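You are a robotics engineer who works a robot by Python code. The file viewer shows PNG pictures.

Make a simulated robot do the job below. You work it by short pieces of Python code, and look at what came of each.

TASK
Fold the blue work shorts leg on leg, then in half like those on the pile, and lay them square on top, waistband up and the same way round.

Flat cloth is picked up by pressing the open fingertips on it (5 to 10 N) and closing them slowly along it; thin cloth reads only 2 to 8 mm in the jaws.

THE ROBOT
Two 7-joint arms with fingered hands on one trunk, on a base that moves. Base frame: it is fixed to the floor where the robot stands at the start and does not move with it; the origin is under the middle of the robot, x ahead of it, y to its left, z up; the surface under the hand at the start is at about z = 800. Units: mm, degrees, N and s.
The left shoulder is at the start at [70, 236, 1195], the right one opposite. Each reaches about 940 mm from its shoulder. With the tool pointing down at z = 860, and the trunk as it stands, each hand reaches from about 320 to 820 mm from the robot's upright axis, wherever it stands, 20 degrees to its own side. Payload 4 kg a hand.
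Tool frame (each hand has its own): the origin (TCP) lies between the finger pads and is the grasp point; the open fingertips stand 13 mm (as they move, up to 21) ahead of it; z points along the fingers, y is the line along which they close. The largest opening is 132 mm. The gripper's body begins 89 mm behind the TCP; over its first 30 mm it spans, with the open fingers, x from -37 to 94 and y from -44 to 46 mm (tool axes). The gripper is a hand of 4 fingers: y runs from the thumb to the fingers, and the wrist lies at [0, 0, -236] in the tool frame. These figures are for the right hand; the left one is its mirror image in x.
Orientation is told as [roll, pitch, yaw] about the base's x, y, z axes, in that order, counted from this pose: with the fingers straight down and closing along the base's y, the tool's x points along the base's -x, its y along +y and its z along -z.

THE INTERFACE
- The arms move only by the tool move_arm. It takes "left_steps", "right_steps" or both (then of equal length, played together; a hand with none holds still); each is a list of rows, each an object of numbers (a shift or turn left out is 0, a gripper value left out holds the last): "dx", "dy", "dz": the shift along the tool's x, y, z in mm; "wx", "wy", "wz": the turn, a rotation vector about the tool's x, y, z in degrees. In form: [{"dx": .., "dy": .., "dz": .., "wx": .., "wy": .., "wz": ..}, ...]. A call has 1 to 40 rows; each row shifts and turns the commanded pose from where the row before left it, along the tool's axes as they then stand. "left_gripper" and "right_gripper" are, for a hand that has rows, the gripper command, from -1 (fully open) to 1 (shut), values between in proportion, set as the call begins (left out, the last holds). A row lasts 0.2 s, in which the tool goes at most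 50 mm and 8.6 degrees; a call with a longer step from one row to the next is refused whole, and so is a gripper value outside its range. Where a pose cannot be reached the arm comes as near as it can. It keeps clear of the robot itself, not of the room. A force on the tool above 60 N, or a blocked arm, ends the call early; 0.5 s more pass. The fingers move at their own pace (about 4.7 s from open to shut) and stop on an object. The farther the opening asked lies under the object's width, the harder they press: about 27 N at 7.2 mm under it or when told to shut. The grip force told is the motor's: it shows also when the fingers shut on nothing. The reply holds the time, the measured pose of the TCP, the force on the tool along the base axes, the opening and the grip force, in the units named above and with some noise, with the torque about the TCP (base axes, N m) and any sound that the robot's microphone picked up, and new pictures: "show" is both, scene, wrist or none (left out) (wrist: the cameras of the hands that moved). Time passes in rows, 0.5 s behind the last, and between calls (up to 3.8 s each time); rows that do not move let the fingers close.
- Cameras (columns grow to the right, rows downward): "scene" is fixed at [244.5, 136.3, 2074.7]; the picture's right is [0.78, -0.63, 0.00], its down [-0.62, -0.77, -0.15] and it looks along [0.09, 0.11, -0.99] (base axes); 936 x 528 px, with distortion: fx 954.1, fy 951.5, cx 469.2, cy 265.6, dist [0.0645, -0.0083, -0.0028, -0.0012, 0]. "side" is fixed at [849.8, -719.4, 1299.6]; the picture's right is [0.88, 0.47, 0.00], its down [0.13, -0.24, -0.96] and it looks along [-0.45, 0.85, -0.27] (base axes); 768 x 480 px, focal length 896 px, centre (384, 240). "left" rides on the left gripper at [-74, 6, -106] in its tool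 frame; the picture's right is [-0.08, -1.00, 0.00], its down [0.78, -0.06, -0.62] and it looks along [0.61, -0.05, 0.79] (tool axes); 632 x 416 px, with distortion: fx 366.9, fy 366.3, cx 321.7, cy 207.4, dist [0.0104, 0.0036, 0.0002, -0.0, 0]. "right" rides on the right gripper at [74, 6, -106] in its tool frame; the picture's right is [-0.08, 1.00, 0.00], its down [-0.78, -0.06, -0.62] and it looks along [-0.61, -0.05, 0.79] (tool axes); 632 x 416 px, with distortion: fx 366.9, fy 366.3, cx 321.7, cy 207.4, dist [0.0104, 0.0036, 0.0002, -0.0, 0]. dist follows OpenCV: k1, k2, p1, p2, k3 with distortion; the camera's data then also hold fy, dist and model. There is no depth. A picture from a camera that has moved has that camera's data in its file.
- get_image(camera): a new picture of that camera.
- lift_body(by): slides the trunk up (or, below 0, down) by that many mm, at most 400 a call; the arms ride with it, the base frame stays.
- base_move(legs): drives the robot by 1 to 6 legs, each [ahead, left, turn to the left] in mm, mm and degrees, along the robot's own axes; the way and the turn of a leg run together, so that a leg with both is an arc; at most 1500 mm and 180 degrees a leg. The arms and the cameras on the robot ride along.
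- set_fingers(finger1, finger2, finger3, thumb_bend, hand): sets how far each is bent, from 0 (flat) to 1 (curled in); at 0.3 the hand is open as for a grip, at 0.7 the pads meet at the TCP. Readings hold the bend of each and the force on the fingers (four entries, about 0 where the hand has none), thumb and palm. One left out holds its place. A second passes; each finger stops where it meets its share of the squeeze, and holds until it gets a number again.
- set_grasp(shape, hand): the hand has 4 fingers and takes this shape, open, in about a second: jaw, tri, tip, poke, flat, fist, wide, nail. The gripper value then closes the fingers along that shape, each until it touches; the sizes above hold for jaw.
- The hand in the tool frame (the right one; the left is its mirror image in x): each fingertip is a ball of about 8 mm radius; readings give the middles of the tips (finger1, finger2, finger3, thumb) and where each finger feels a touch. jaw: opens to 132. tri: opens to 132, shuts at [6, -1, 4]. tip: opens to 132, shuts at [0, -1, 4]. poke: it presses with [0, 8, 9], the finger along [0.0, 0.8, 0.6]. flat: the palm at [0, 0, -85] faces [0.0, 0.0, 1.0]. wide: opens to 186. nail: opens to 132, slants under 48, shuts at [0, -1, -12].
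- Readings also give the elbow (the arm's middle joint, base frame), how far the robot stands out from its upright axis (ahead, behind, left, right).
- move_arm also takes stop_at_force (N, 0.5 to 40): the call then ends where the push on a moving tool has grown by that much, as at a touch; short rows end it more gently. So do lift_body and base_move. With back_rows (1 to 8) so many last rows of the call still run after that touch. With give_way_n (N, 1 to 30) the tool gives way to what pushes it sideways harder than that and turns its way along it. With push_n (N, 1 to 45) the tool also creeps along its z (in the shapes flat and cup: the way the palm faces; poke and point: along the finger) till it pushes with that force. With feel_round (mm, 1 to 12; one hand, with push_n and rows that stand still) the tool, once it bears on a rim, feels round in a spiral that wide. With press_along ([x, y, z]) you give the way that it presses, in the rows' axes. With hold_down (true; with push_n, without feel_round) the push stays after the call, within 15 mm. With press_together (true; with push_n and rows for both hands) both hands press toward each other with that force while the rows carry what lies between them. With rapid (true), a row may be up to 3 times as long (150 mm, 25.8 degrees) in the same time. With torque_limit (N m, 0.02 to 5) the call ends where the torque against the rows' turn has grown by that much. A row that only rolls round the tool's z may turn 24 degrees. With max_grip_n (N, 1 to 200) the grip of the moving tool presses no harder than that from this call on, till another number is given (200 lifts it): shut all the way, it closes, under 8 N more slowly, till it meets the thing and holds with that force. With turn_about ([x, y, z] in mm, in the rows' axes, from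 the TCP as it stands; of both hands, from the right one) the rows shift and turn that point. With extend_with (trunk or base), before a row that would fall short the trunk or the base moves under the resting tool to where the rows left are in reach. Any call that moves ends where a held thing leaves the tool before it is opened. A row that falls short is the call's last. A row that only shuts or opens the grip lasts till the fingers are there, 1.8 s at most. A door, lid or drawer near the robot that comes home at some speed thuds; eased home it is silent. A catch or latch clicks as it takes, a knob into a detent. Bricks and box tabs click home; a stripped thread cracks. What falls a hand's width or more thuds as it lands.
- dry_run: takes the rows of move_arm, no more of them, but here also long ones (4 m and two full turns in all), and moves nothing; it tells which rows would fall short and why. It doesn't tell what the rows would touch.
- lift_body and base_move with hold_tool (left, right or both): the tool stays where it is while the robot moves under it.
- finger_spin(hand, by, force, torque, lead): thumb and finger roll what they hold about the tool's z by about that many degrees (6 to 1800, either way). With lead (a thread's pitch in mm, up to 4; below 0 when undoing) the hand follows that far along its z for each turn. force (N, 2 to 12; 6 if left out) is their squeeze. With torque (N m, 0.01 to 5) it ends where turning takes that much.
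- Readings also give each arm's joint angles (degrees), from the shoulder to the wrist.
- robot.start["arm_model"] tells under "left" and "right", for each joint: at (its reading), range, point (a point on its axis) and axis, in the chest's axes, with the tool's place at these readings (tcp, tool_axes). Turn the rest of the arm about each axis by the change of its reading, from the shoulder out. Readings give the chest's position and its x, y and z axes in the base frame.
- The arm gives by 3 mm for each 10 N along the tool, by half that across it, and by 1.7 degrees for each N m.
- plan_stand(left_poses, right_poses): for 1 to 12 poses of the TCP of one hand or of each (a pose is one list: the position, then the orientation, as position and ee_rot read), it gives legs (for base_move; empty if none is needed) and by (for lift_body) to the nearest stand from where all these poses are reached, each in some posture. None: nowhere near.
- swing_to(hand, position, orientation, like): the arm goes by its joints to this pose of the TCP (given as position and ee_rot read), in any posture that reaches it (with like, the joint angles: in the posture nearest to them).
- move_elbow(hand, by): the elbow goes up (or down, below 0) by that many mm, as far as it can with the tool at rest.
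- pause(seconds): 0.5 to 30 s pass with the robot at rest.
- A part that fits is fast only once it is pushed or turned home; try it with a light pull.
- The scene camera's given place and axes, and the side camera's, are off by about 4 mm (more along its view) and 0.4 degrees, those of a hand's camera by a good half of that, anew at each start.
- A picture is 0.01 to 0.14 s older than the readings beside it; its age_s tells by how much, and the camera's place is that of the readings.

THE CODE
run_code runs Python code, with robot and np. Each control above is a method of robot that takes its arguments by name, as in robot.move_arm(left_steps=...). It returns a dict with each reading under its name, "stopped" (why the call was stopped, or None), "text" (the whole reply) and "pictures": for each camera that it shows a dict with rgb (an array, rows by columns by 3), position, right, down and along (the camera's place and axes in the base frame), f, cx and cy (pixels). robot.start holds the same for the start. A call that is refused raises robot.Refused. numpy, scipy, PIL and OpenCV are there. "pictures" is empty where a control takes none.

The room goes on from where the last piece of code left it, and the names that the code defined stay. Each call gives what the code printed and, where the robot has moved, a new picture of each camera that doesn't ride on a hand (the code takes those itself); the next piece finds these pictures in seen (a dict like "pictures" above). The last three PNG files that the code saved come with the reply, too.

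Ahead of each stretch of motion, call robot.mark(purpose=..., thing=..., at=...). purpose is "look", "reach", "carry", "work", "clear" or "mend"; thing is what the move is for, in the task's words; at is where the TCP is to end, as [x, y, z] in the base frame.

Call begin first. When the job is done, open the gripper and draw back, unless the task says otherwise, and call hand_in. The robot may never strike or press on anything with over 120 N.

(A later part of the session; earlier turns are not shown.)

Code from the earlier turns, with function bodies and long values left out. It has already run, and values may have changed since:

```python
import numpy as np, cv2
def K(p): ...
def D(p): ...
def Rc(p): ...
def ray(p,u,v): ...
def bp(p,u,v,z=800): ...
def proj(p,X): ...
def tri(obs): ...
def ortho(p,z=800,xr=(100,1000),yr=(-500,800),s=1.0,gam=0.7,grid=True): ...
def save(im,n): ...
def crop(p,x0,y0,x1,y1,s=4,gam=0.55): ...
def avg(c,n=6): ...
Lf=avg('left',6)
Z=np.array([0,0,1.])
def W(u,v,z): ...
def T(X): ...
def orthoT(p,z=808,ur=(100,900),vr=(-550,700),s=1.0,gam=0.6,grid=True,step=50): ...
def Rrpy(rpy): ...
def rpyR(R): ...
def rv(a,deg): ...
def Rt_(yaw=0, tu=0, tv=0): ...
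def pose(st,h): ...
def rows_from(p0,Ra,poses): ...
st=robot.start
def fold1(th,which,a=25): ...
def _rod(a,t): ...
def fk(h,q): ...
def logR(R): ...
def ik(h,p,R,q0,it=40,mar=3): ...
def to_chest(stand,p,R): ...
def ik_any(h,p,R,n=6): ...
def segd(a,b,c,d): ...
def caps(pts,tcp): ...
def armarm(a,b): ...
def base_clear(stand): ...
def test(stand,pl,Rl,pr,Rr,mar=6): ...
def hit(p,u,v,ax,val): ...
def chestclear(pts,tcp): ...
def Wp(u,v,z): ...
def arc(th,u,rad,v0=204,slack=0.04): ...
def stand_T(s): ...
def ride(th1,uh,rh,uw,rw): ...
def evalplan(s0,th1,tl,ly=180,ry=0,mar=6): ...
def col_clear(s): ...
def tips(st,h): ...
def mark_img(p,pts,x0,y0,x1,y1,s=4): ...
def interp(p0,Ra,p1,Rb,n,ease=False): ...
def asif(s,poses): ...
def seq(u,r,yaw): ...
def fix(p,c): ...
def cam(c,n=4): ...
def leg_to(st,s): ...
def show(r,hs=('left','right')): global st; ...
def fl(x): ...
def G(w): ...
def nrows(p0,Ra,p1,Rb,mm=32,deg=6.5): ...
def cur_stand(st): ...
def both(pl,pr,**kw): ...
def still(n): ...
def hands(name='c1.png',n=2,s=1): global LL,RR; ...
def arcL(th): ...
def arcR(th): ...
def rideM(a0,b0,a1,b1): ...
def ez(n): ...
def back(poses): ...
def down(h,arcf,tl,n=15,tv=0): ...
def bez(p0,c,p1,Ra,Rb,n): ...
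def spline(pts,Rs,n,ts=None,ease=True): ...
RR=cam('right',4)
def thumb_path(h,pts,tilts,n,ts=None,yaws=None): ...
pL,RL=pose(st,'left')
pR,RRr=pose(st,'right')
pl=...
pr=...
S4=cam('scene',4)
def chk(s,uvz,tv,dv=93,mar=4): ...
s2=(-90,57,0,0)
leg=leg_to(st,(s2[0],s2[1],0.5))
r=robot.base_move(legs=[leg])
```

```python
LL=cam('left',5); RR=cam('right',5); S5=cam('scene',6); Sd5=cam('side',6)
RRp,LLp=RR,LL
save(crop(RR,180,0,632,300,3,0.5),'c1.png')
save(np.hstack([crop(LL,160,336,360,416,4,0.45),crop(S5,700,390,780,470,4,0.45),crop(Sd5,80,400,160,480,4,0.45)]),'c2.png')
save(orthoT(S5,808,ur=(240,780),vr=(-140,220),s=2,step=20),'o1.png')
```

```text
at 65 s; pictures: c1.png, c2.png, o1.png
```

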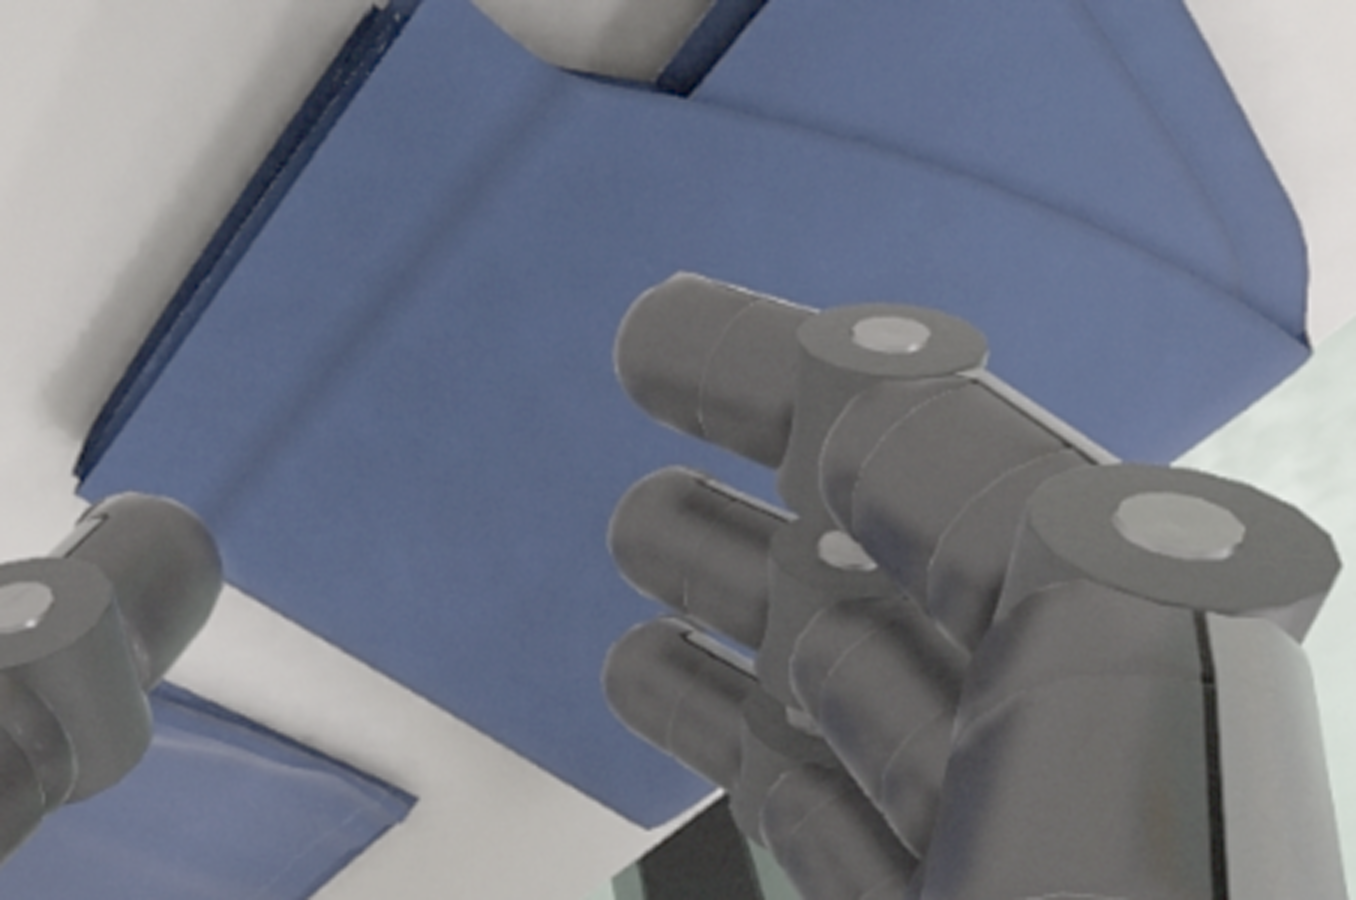

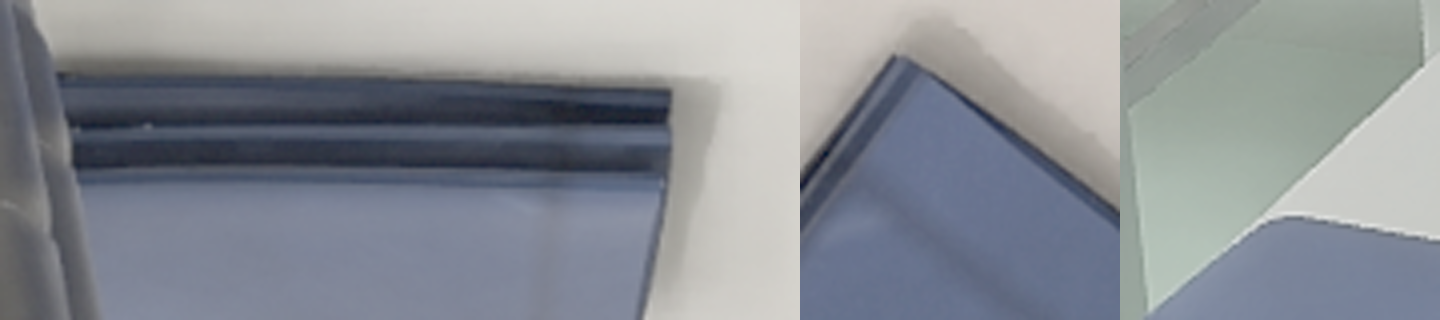

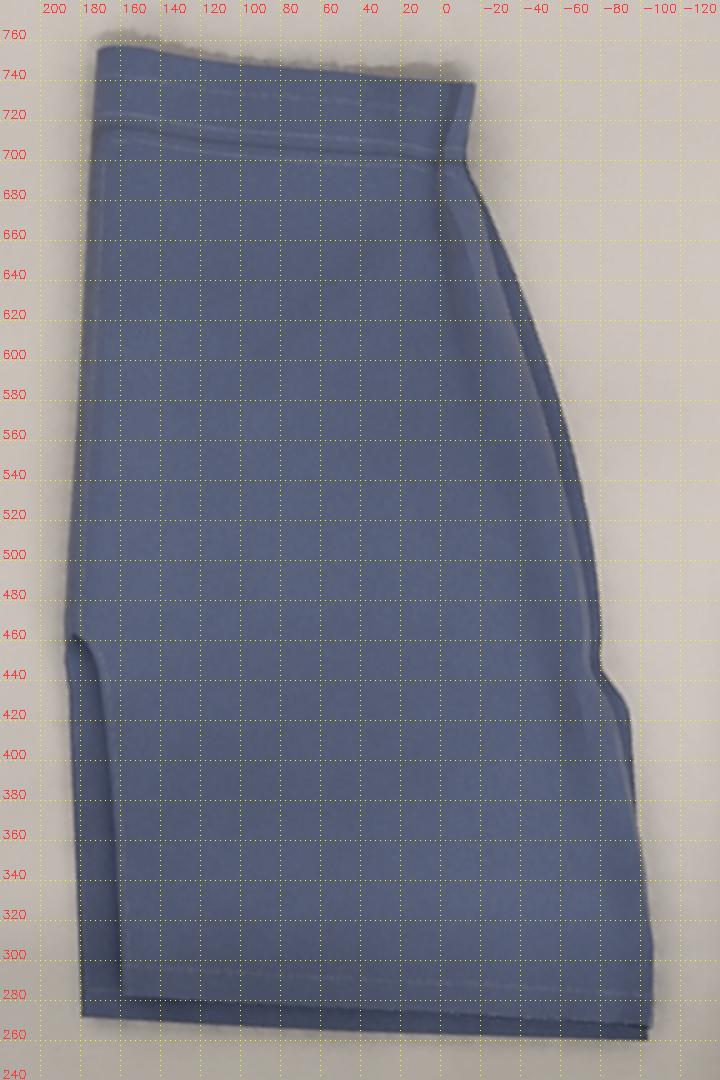

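```python
a=(180+78/3-.33,492/3-.33); b=(160+666/4-.4,336+176/4-.4); c=(700+118/4-.4,390+66/4-.4)
for obs in ([(RR,*a),(LL,*b)],[(RR,*a),(S5,*c)],[(RR,*a),(LL,*b),(S5,*c)]):
    X,e=tri(obs); print('far left top',T(X).round(1),np.round(e,1))
X,e=tri([(RR,180+648/3,828/3),(Sd5,119,454.5)]); print('near left top',T(X).round(1),np.round(e,1))
X,e=tri([(RR,180+416/3,798/3),(S5,581,493)]); print('hem corner',T(X).round(1),np.round(e,1))
X,e=tri([(LL,190,334),(S5,581,493)]); print('hem corner L',T(X).round(1),np.round(e,1))
for z in (835,845):
    print(z,[T(bp(RR,180+x/3,y/3,z)).round()[:2].tolist() for x,y in [(78,492),(648,828),(1312,352),(1305,240),(1185,0),(690,97),(765,0),(558,68)]])
for su in [-200,-250,-300]:
  for lift in [0,80]:
    print(su,lift,[chk((su,-300,0,lift),x,t) for x,t in [((470,-300,1110),-25),((350,-300,990),-33),((215,-300,870),-42),((160,-300,920),-42)]])
```

```text
far left top [ 468.7 -188.2  846.3] [3.8 3.8]
far left top [ 464.6 -184.   840. ] [0.2 0.2]
far left top [ 467.  -185.3  845.2] [3.1 5.7 3.9]
near left top [ 195.2 -174.6  840. ] [1. 1.]
hem corner [ 263.6 -102.9  808.2] [1.3 1.3]
hem corner L [ 269.7 -102.8  831.5] [7.5 7.5]
835 [[464.0, -180.0], [189.0, -170.0], [178.0, -453.0], [215.0, -470.0], [300.0, -483.0], [386.0, -392.0], [387.0, -420.0], [419.0, -376.0]]
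845 [[464.0, -187.0], [199.0, -178.0], [188.0, -452.0], [223.0, -468.0], [306.0, -480.0], [389.0, -392.0], [390.0, -419.0], [421.0, -377.0]]
-200 0 [(52, 216, [134.0, 13.0, -126.0, 85.0, -60.0, 22.0, -18.0]), (66, 170, [130.0, 20.0, -123.0, 122.0, -60.0, -11.0, 8.0]), None, None]
-200 80 [(61, 221, [128.0, 14.0, -128.0, 89.0, -55.0, 13.0, -14.0]), (62, 187, [120.0, 17.0, -129.0, 121.0, -56.0, -21.0, 8.0]), (-41, 34, [101.0, -14.0, -142.0, 132.0, -80.0, -51.0, 66.0]), None]
-250 0 [(41, 203, [130.0, 7.0, -130.0, 71.0, -58.0, 27.0, -24.0]), (66, 200, [128.0, 19.0, -126.0, 113.0, -56.0, -8.0, -0.0]), (-2, 88, [115.0, 1.0, -133.0, 135.0, -70.0, -42.0, 43.0]), None]
-250 80 [(54, 210, [125.0, 8.0, -132.0, 76.0, -52.0, 18.0, -20.0]), (66, 212, [120.0, 16.0, -131.0, 111.0, -51.0, -17.0, 0.0]), (-10, 101, [102.0, -2.0, -140.0, 126.0, -68.0, -52.0, 41.0]), (-33, 21, [110.0, -14.0, -137.0, 140.0, -80.0, -44.0, 69.0])]
-300 0 [(26, 189, [125.0, -1.0, -137.0, 53.0, -55.0, 35.0, -30.0]), (66, 219, [126.0, 17.0, -128.0, 102.0, -53.0, -5.0, -7.0]), (26, 143, [115.0, 8.0, -134.0, 128.0, -61.0, -40.0, 26.0]), None]
-300 80 [(41, 200, [120.0, 2.0, -136.0, 59.0, -51.0, 26.0, -25.0]), (66, 225, [118.0, 14.0, -133.0, 101.0, -47.0, -12.0, -6.0]), (26, 155, [104.0, 5.0, -140.0, 120.0, -56.0, -49.0, 22.0]), (-10, 87, [110.0, -2.0, -136.0, 133.0, -71.0, -46.0, 45.0])]
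at 65 s; pictures: none, as the robot has not moved
```

```python
pL,RL=pose(st,'left'); pR,RRr=pose(st,'right')
YW=87.4
pl=bez(pL,W(489,150,960),W(489,143,850),RL,Rt_(YW),17)
pr=bez(pR,W(481,-50,1020),W(481,-39,850),RRr,Rt_(YW),17)
print(max(np.linalg.norm(a[0]-b[0]) for a,b in zip(pr,pr[1:])))
robot.mark(purpose='reach',thing='blue work shorts, half-way line at both edges',at=fl(W(481,-39,818)))
r=both(pl,pr,left_gripper=G(72),right_gripper=G(72)); show(r); hands()
save(np.hstack([orthoT(LL,808,ur=(380,600),vr=(20,220),s=3,step=20),orthoT(RR,808,ur=(380,600),vr=(-130,70),s=3,step=20)]),'o1.png')
```

```text
32.73611184861162
t 69.0 stopped None base [-91.  56.] 0.2 chest z 1194.1
left uvz [489.2 142.4 850. ] rpy [0.0, 0.1, 101.3] F [-0.1, 0.2, 0.2] w 70.6 gf 0.0 ff [0.0, 0.0, 0.0, 0.0, 0.1, 0.0] q [108.4, 12.6, -125.7, 86.0, -59.4, 19.8, -19.2]
    tips [[-23.0, 44.0, 5.2], [-0.2, 44.0, 5.3], [23.4, 42.6, 5.9], [-0.1, -44.8, 3.2]]
right uvz [481.1 -39.2 850.2] rpy [0.0, -0.2, 101.1] F [0.0, 0.1, -0.1] w 70.6 gf 0.1 ff [0.1, 0.1, 0.0, 0.0, 0.0, 0.0] q [104.8, 17.2, -118.8, 87.8, -65.9, 14.7, -17.1]
    tips [[22.7, 44.4, 5.1], [-0.3, 44.1, 4.7], [-23.2, 43.9, 4.5], [0.5, -45.5, 2.4]]
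at 69 s; pictures: scene, side, c1.png, o1.png
```

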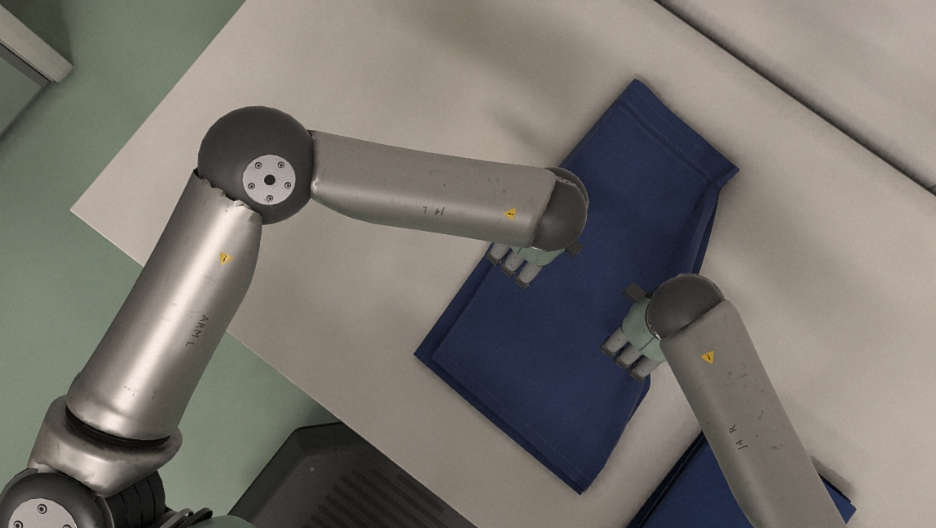

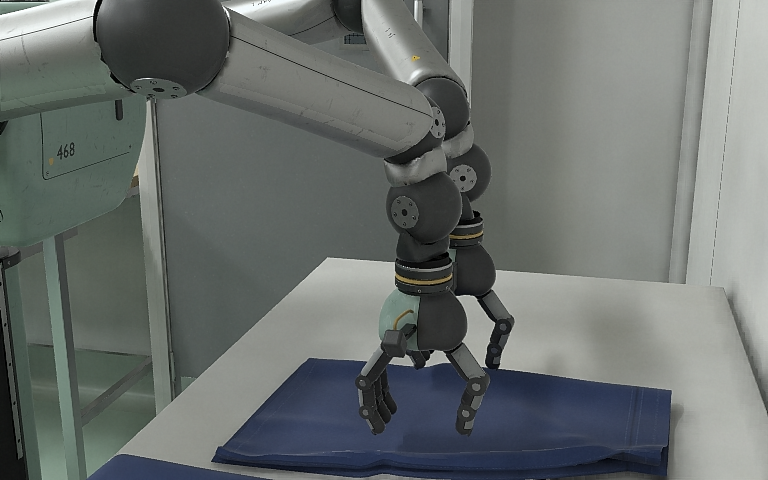

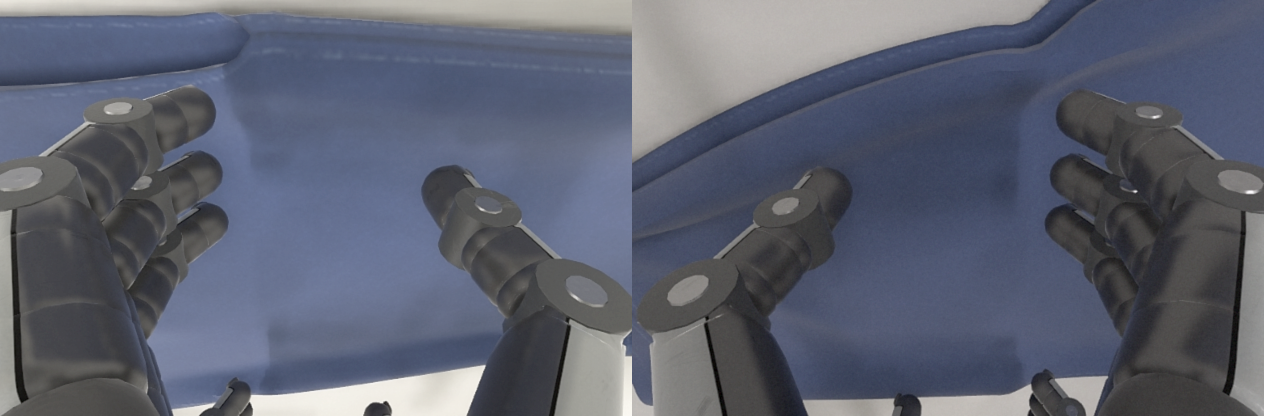

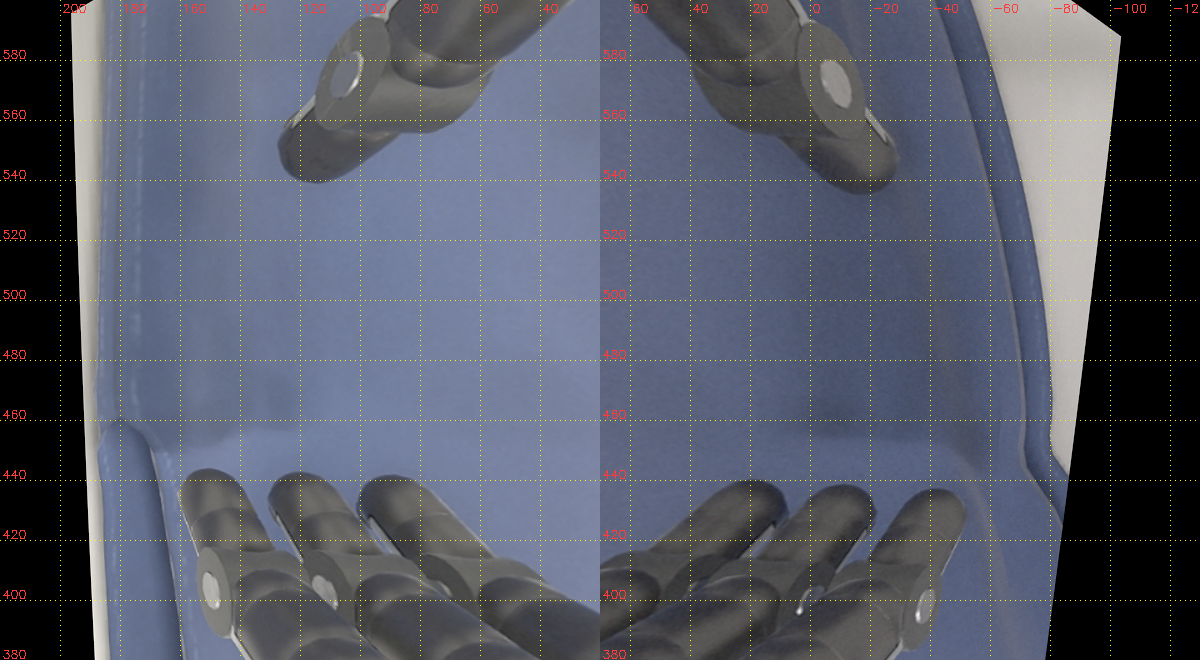

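```python
pl=interp(*pose(st,'left'),W(487.5,142,829),Rt_(YW,0,1.4),3); pr=interp(*pose(st,'right'),W(479.5,-39,829),Rt_(YW,0,1.4),3)
rl=rows_from(*pose(st,'left'),pl); rr=rows_from(*pose(st,'right'),pr)
r=robot.move_arm(left_steps=rl,right_steps=rr); st=r
r=robot.move_arm(left_steps=still(8),right_steps=still(8),push_n=8); show(r); print(st['left_wrist_torque'],st['right_wrist_torque'])
assert min(st['left_contact_force'][2],st['right_contact_force'][2])>4.5
robot.mark(purpose='work',thing='pinch up the blue work shorts at the half-way line',at=fl(st['right_position']))
r=robot.move_arm(left_steps=still(17),right_steps=still(17),push_n=8,left_gripper=1,right_gripper=1); show(r)
hands(n=1)
```

```text
t 71.9 stopped None base [-91.  56.] 0.2 chest z 1194.3
left uvz [487.2 142.  817.2] rpy [1.2, 0.3, 100.7] F [0.5, 0.8, 8.4] w 71.0 gf 0.0 ff [0.0, 0.0, 0.1, 0.0, 0.0, 0.0] q [104.5, 11.5, -126.9, 82.9, -57.9, 19.1, -21.0]
    tips [[-23.0, 44.0, 5.2], [-0.2, 44.0, 5.3], [22.5, 43.9, 5.1], [0.5, -44.8, 2.9]]
right uvz [478.9 -38.8 817. ] rpy [1.2, 0.2, 101.0] F [0.1, -1.5, 8.6] w 71.8 gf 0.0 ff [0.0, 0.1, 0.0, 0.0, 0.2, 0.1] q [101.0, 15.6, -120.1, 84.4, -64.5, 14.0, -18.4]
    tips [[22.7, 44.4, 5.1], [-0.7, 44.2, 5.9], [-23.2, 43.9, 4.5], [-0.1, -45.0, 3.7]]
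[-0.07, 0.14, 0.01] [0.0, -0.08, -0.01]
t 79.3 stopped None base [-91.  56.] 0.2 chest z 1194.3
left uvz [487.  141.8 818.3] rpy [1.0, 0.2, 100.6] F [-1.1, -0.6, 8.1] w 7.4 gf 26.9 ff [0.0, 0.0, 0.1, 0.0, 0.1, 0.1] q [104.6, 11.5, -126.8, 83.2, -57.9, 18.8, -20.8]
    tips [[-22.7, -2.1, 3.8], [0.4, 3.0, 4.9], [23.0, 1.3, 4.3], [-0.1, -19.8, 1.3]]
right uvz [479.5 -37.7 818.5] rpy [1.2, 0.1, 101.1] F [0.2, 1.2, 7.8] w 7.8 gf 27.4 ff [0.0, 0.1, 0.0, 0.1, 0.1, 0.0] q [101.1, 15.6, -119.9, 84.4, -64.6, 14.2, -18.5]
    tips [[23.2, -1.5, 2.8], [0.3, 4.0, 4.3], [-22.6, -0.8, 2.7], [0.0, -19.3, 3.1]]
at 79 s; pictures: scene, side, c1.png
```

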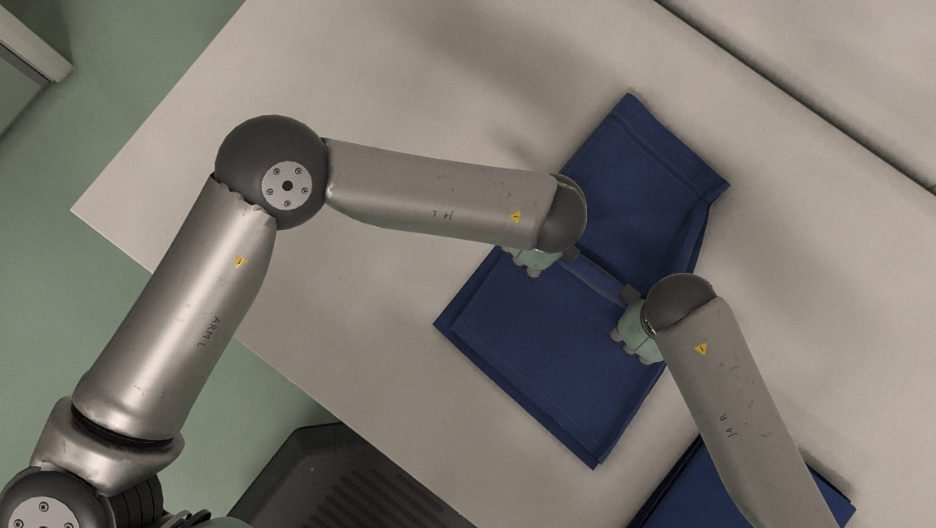

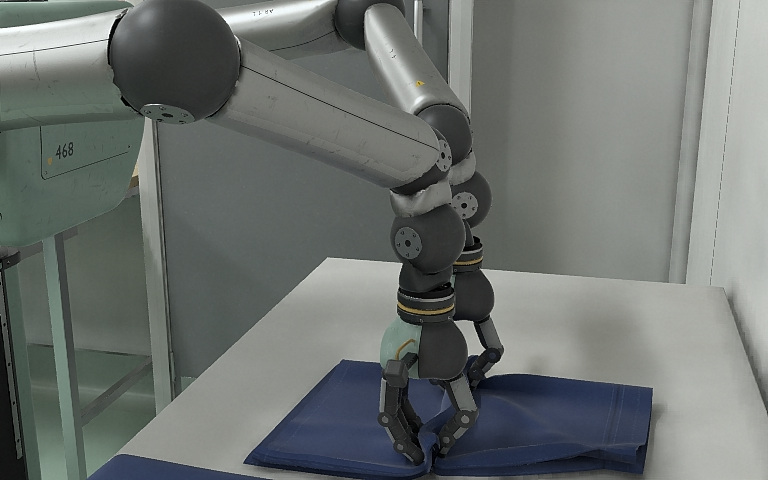

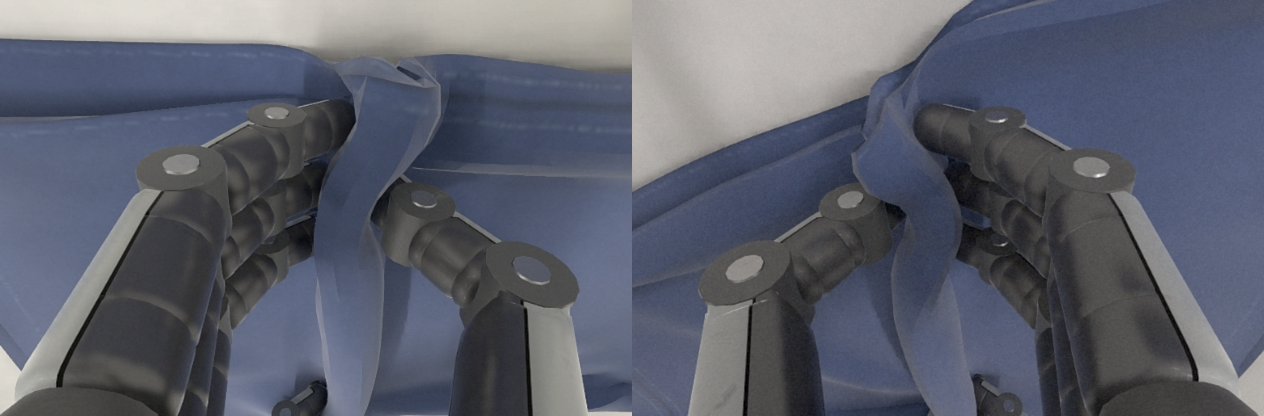

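```python
for su in [-230,-260]:
    print(su,[chk((su,-308,0,0),x,t,dv=90) for x,t in [((485,-308,1085),-22),((350,-308,980),-28),((232,-308,862),-35),((205,-308,885),-35),((205,-308,960),-25)]])
pL,RL=pose(st,'left'); pR,RRr=pose(st,'right'); gL,gR=pL.copy(),pR.copy()
dpts=[W(0,0,0),W(2,0,40),W(28,0,125)]
pl=spline([pL+d for d in dpts],[RL,Rt_(YW,0,0),Rt_(YW,0,-8)],9); pr=spline([pR+d for d in dpts],[RRr,Rt_(YW,0,0),Rt_(YW,0,-8)],9)
robot.mark(purpose='work',thing='fold the blue work shorts in half by lifting them at the fold line',at=fl(gR+W(150,0,268)))
r=both(pl,pr); show(r); hands(n=1)
```

```text
-230 [(34, 202, [128.0, 6.0, -131.0, 70.0, -57.0, 28.0, -24.0]), (60, 199, [127.0, 19.0, -125.0, 113.0, -57.0, -3.0, 0.0]), (18, 113, [115.0, 7.0, -131.0, 133.0, -63.0, -35.0, 31.0]), (11, 80, [119.0, 5.0, -127.0, 139.0, -68.0, -32.0, 40.0]), (56, 102, [129.0, 19.0, -118.0, 138.0, -65.0, -7.0, 24.0])]
-260 [(25, 193, [125.0, 2.0, -135.0, 60.0, -56.0, 33.0, -27.0]), (60, 210, [126.0, 17.0, -127.0, 107.0, -55.0, -1.0, -4.0]), (31, 143, [115.0, 10.0, -131.0, 129.0, -60.0, -33.0, 23.0]), (23, 112, [119.0, 9.0, -129.0, 135.0, -64.0, -31.0, 30.0]), (58, 132, [128.0, 20.0, -120.0, 132.0, -63.0, -7.0, 18.0])]
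t 81.7 stopped None base [-91.  56.] 0.2 chest z 1192.7
left uvz [515.2 140.9 939.8] rpy [-7.6, -0.5, 101.2] F [0.7, -2.0, -0.7] w 7.4 gf 27.0 ff [0.0, 0.0, 0.0, 0.1, 0.0, 0.0] q [117.6, 14.4, -122.4, 89.5, -63.0, 19.3, -18.3]
    tips [[-23.2, -2.9, 4.2], [0.4, 3.0, 4.9], [23.0, 0.4, 2.5], [-0.1, -19.8, 1.3]]
right uvz [507.9 -38.3 939.6] rpy [-7.8, -0.2, 100.8] F [-0.1, 2.2, -0.3] w 7.0 gf 26.4 ff [0.1, 0.0, 0.0, 0.0, 0.1, 0.0] q [113.7, 18.8, -115.2, 91.2, -69.8, 14.2, -15.5]
    tips [[23.2, -1.5, 2.8], [0.2, 5.3, 6.1], [-23.0, -2.3, 3.3], [-0.5, -18.9, 2.3]]
at 82 s; pictures: scene, side, c1.png
```

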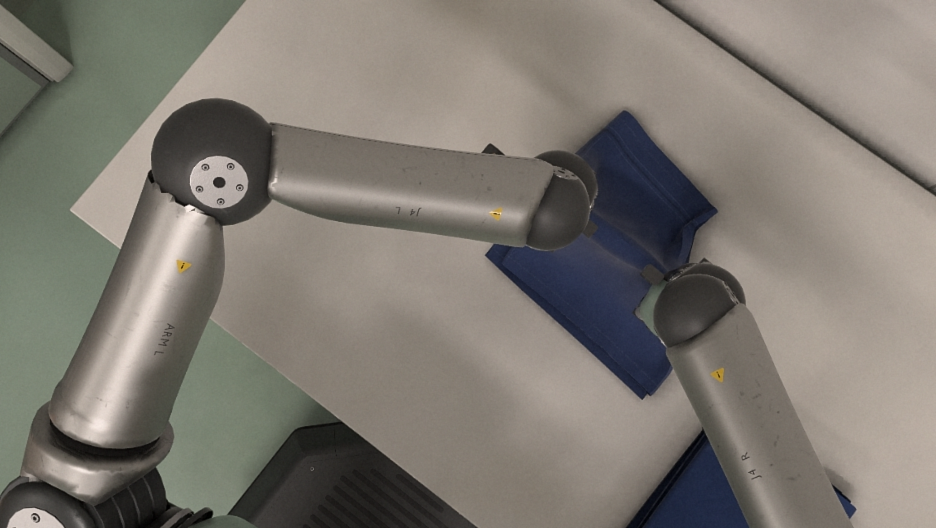

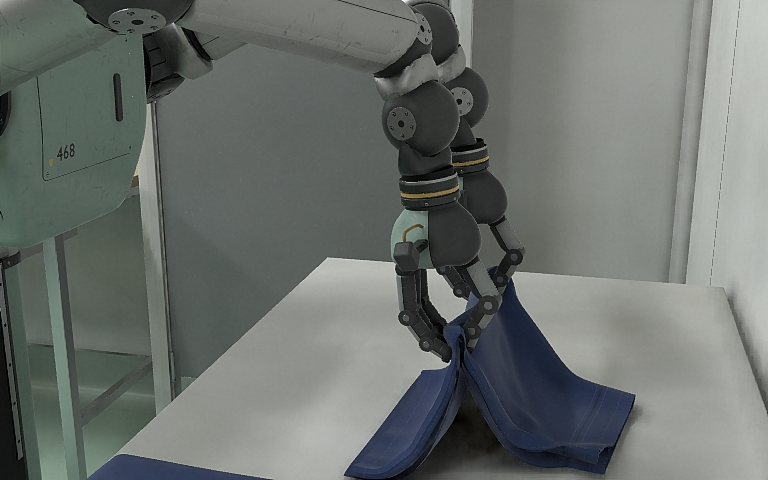

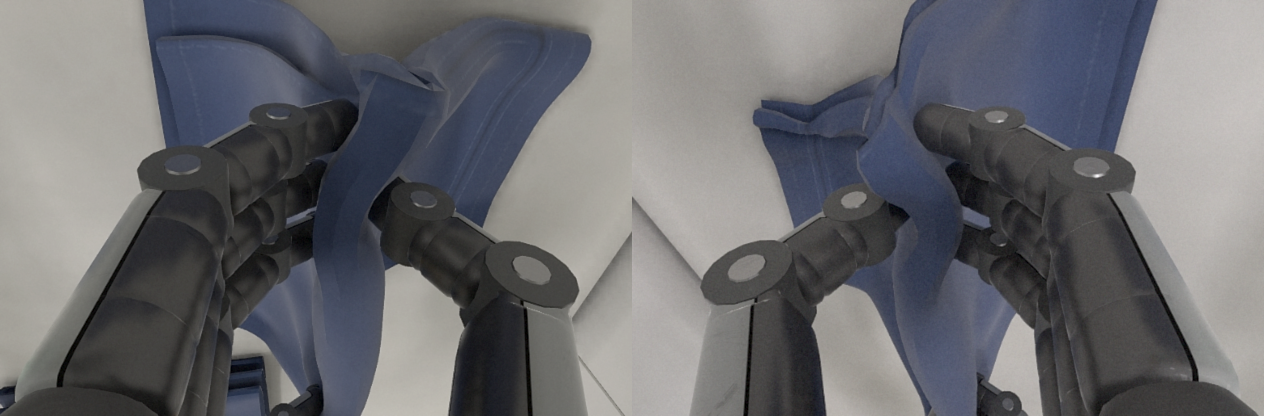

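```python
pL,RL=pose(st,'left'); pR,RRr=pose(st,'right')
pl=spline([pL,gL+W(78,-1,215),gL+W(152,-1.5,268)],[RL,Rt_(YW,0,-15),Rt_(YW,0,-22)],12); pr=spline([pR,gR+W(78,0.5,215),gR+W(152,0.5,268)],[RRr,Rt_(YW,0,-15),Rt_(YW,0,-22)],12)
r=both(pl,pr); show(r); hands(n=1)
Sd6=cam('side',4); save(crop(Sd6,480,100,768,480,3,0.5),'c2.png')
```

```text
t 84.9 stopped None base [-91.  56.] 0.2 chest z 1193.5
left uvz [ 640.3  141.  1086.2] rpy [-21.8, -0.9, 101.0] F [-0.4, -1.3, -0.9] w 7.4 gf 26.9 ff [0.0, 0.1, 0.1, 0.1, 0.0, 0.1] q [125.6, 6.1, -125.5, 65.3, -63.6, 26.0, -31.7]
    tips [[-23.2, -2.9, 4.2], [0.4, 3.0, 4.9], [23.0, 0.4, 2.5], [-0.1, -19.8, 1.3]]
right uvz [ 631.4  -36.8 1085.6] rpy [-21.8, -0.7, 101.3] F [0.0, 0.8, -1.2] w 7.0 gf 27.0 ff [0.0, 0.0, 0.0, 0.0, 0.1, 0.1] q [122.1, 10.5, -116.1, 66.7, -71.5, 18.4, -30.6]
    tips [[23.2, -1.5, 2.8], [0.2, 5.3, 6.1], [-23.0, -2.3, 3.3], [-0.5, -18.9, 2.3]]
at 86 s; pictures: scene, side, c1.png, c2.png
```

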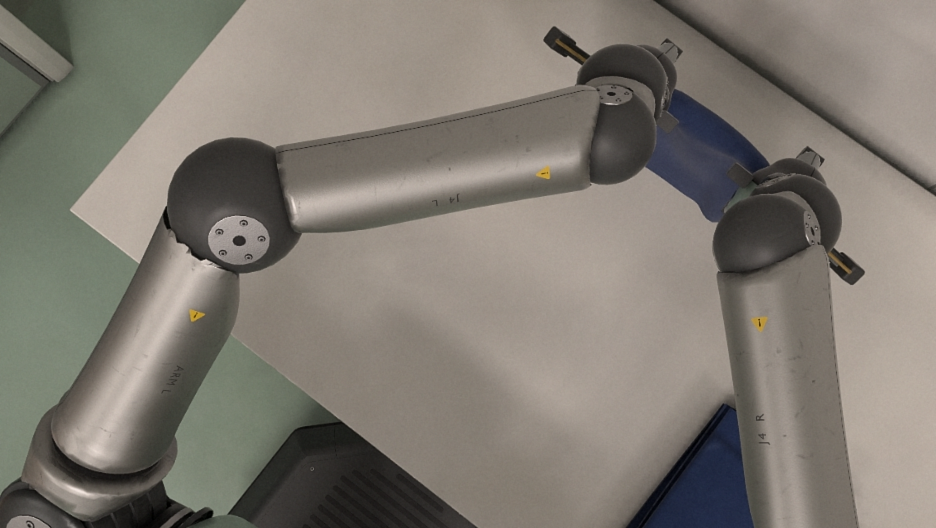

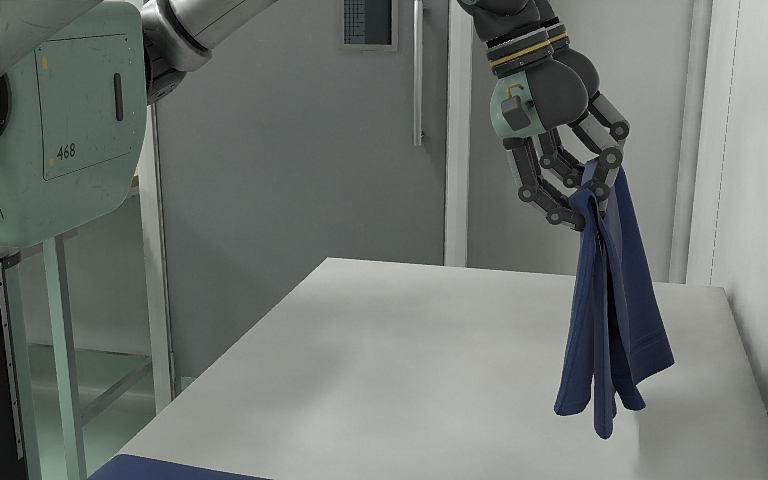

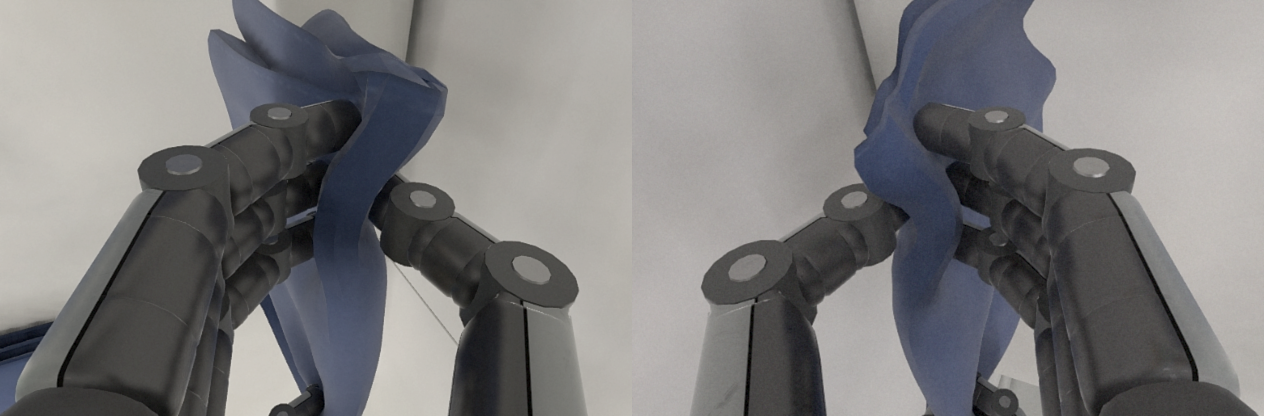

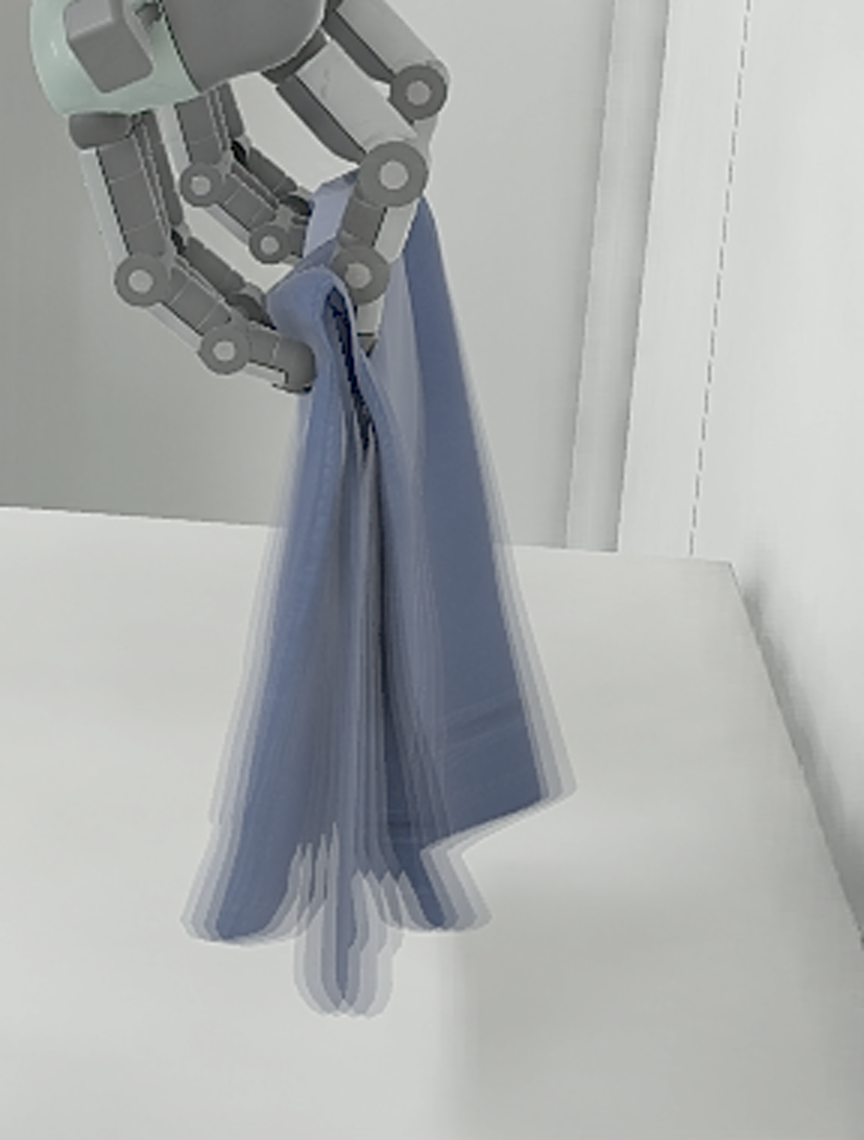

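```python
im=crop(Lf,0,0,632,416,2,0.6).copy()
poly=[W(-540,-570,0),W(-540,-40,0),W(50,-40,0),W(50,-570,0)]
for z in (0,300):
    uv=proj(Lf,[p+z*Z for p in poly])*2
    cv2.polylines(im,[uv.astype(np.int32)],True,(255,0,0) if z==0 else (255,255,0),1)
save(im,'c1.png')
```

```text
at 86 s; pictures: c1.png
```

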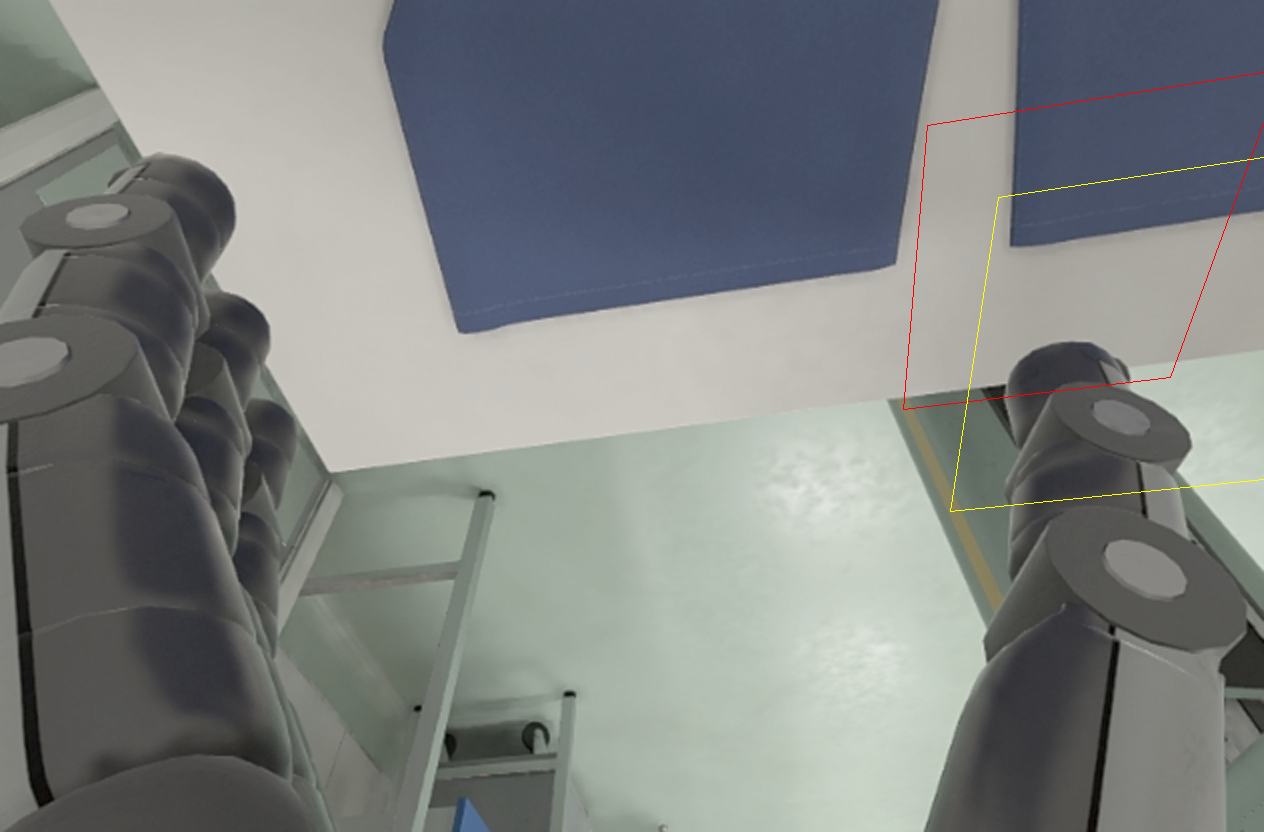

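```python
leg=leg_to(st,(-245,-304,0.2)); print(leg)
robot.mark(purpose='carry',thing='blue work shorts onto the pile',at=fl(W(225,-398,866)))
r=robot.base_move(legs=[leg]); show(r); hands(n=1)
```

```text
[-154.8500195649796, -359.8359758710025, -1.7763568394002505e-15]
t 88.6 stopped None base [-246. -299.] 0.0 chest z 1193.4
left uvz [ 481.9 -218.6 1087.1] rpy [-21.9, -1.0, 101.0] F [0.1, -1.1, -0.9] w 7.4 gf 27.1 ff [0.1, 0.1, 0.1, 0.0, 0.0, 0.0] q [125.6, 6.2, -125.5, 65.5, -63.6, 25.9, -31.6]
    tips [[-23.2, -2.9, 4.2], [0.4, 3.0, 4.9], [23.0, 0.4, 2.5], [-0.1, -19.8, 1.3]]
right uvz [ 473.6 -396.7 1086.1] rpy [-21.9, -0.8, 101.3] F [-0.1, 0.8, -1.3] w 7.0 gf 27.1 ff [0.0, 0.1, 0.0, 0.0, 0.0, 0.0] q [122.2, 10.6, -116.0, 66.8, -71.5, 18.3, -30.5]
    tips [[23.2, -1.5, 2.8], [0.2, 5.3, 6.1], [-23.0, -2.3, 3.3], [-0.5, -18.9, 2.3]]
at 89 s; pictures: scene, side, c1.png
```

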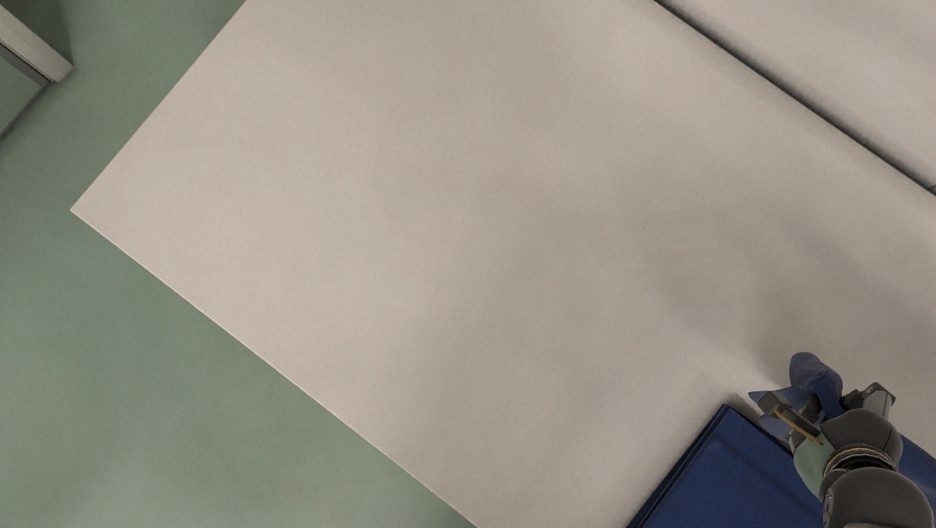

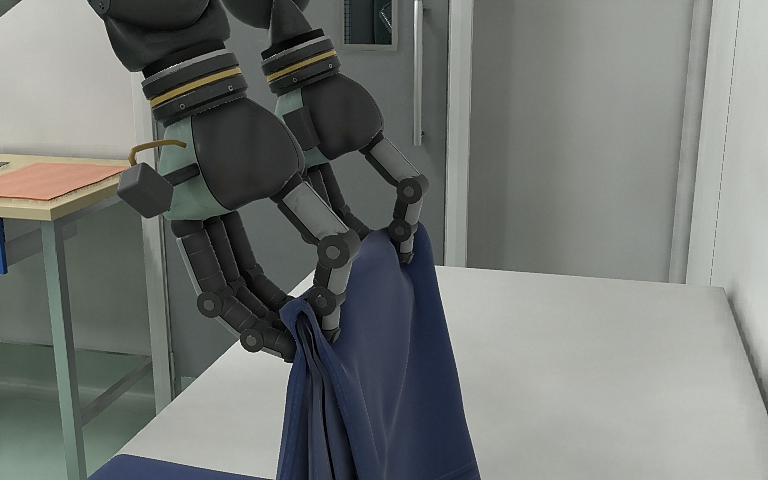

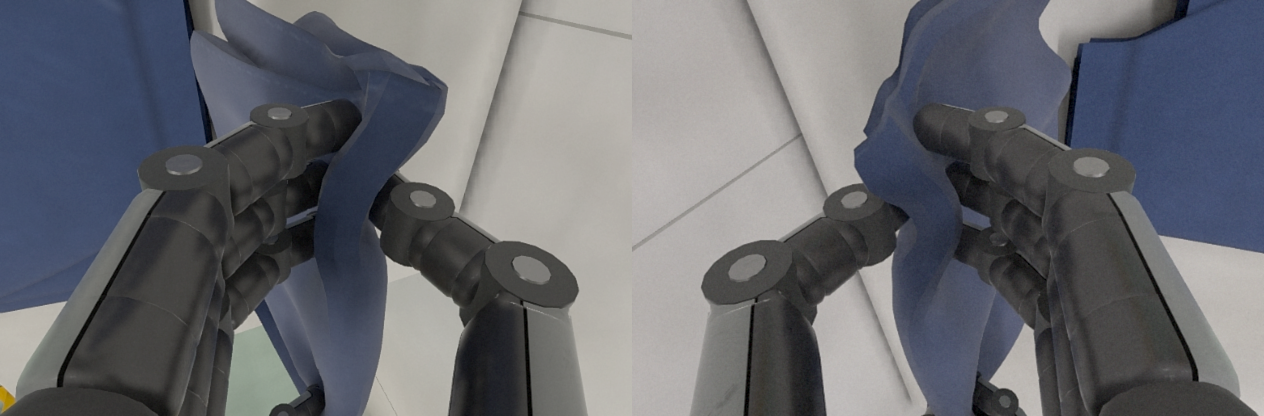

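```python
pL,RL=pose(st,'left'); pR,RRr=pose(st,'right')
prof=[(None,None,-22),(470,1042,-22),(447,1016,-23),(412,1003,-25),(372,982,-27),(296,915,-32),(258,880,-34),(238,867,-35)]
def lay(p0,Ra,du,v):
    pts=[p0]+[W(u+du,v,z) for u,z,t in prof[1:]]; Rs=[Ra]+[Rt_(YW,0,t) for u,z,t in prof[1:]]
    return spline(pts,Rs,30)
pl=lay(pL,RL,2,-219); pr=lay(pR,RRr,-5.5,-397)
r=both(pl,pr); show(r); hands(n=1)
S6=cam('scene',3); save(orthoT(S6,850,ur=(150,560),vr=(-520,-100),s=2.4),'o1.png')
```

```text
t 97.1 stopped None base [-246. -299.] 0.0 chest z 1192.8
left uvz [ 240.3 -218.1  866.6] rpy [-35.1, -1.4, 101.8] F [0.5, -0.2, 0.1] w 7.4 gf 26.8 ff [0.1, 0.0, 0.0, 0.0, 0.0, 0.0] q [114.2, 10.4, -127.7, 130.6, -65.0, -33.5, 23.9]
    tips [[-23.2, -2.9, 4.2], [0.4, 3.0, 4.9], [23.0, 0.4, 2.5], [0.5, -18.6, 2.1]]
right uvz [ 232.7 -396.5  867.1] rpy [-35.3, -1.4, 101.7] F [1.2, 0.8, 0.6] w 7.0 gf 27.0 ff [0.0, 0.0, 0.1, 0.0, 0.0, 0.0] q [108.3, 16.2, -121.8, 132.6, -73.4, -36.7, 28.2]
    tips [[23.2, -1.5, 2.8], [0.2, 5.3, 6.1], [-23.0, -2.3, 3.3], [-0.5, -18.9, 2.3]]
at 98 s; pictures: scene, side, c1.png, o1.png
```

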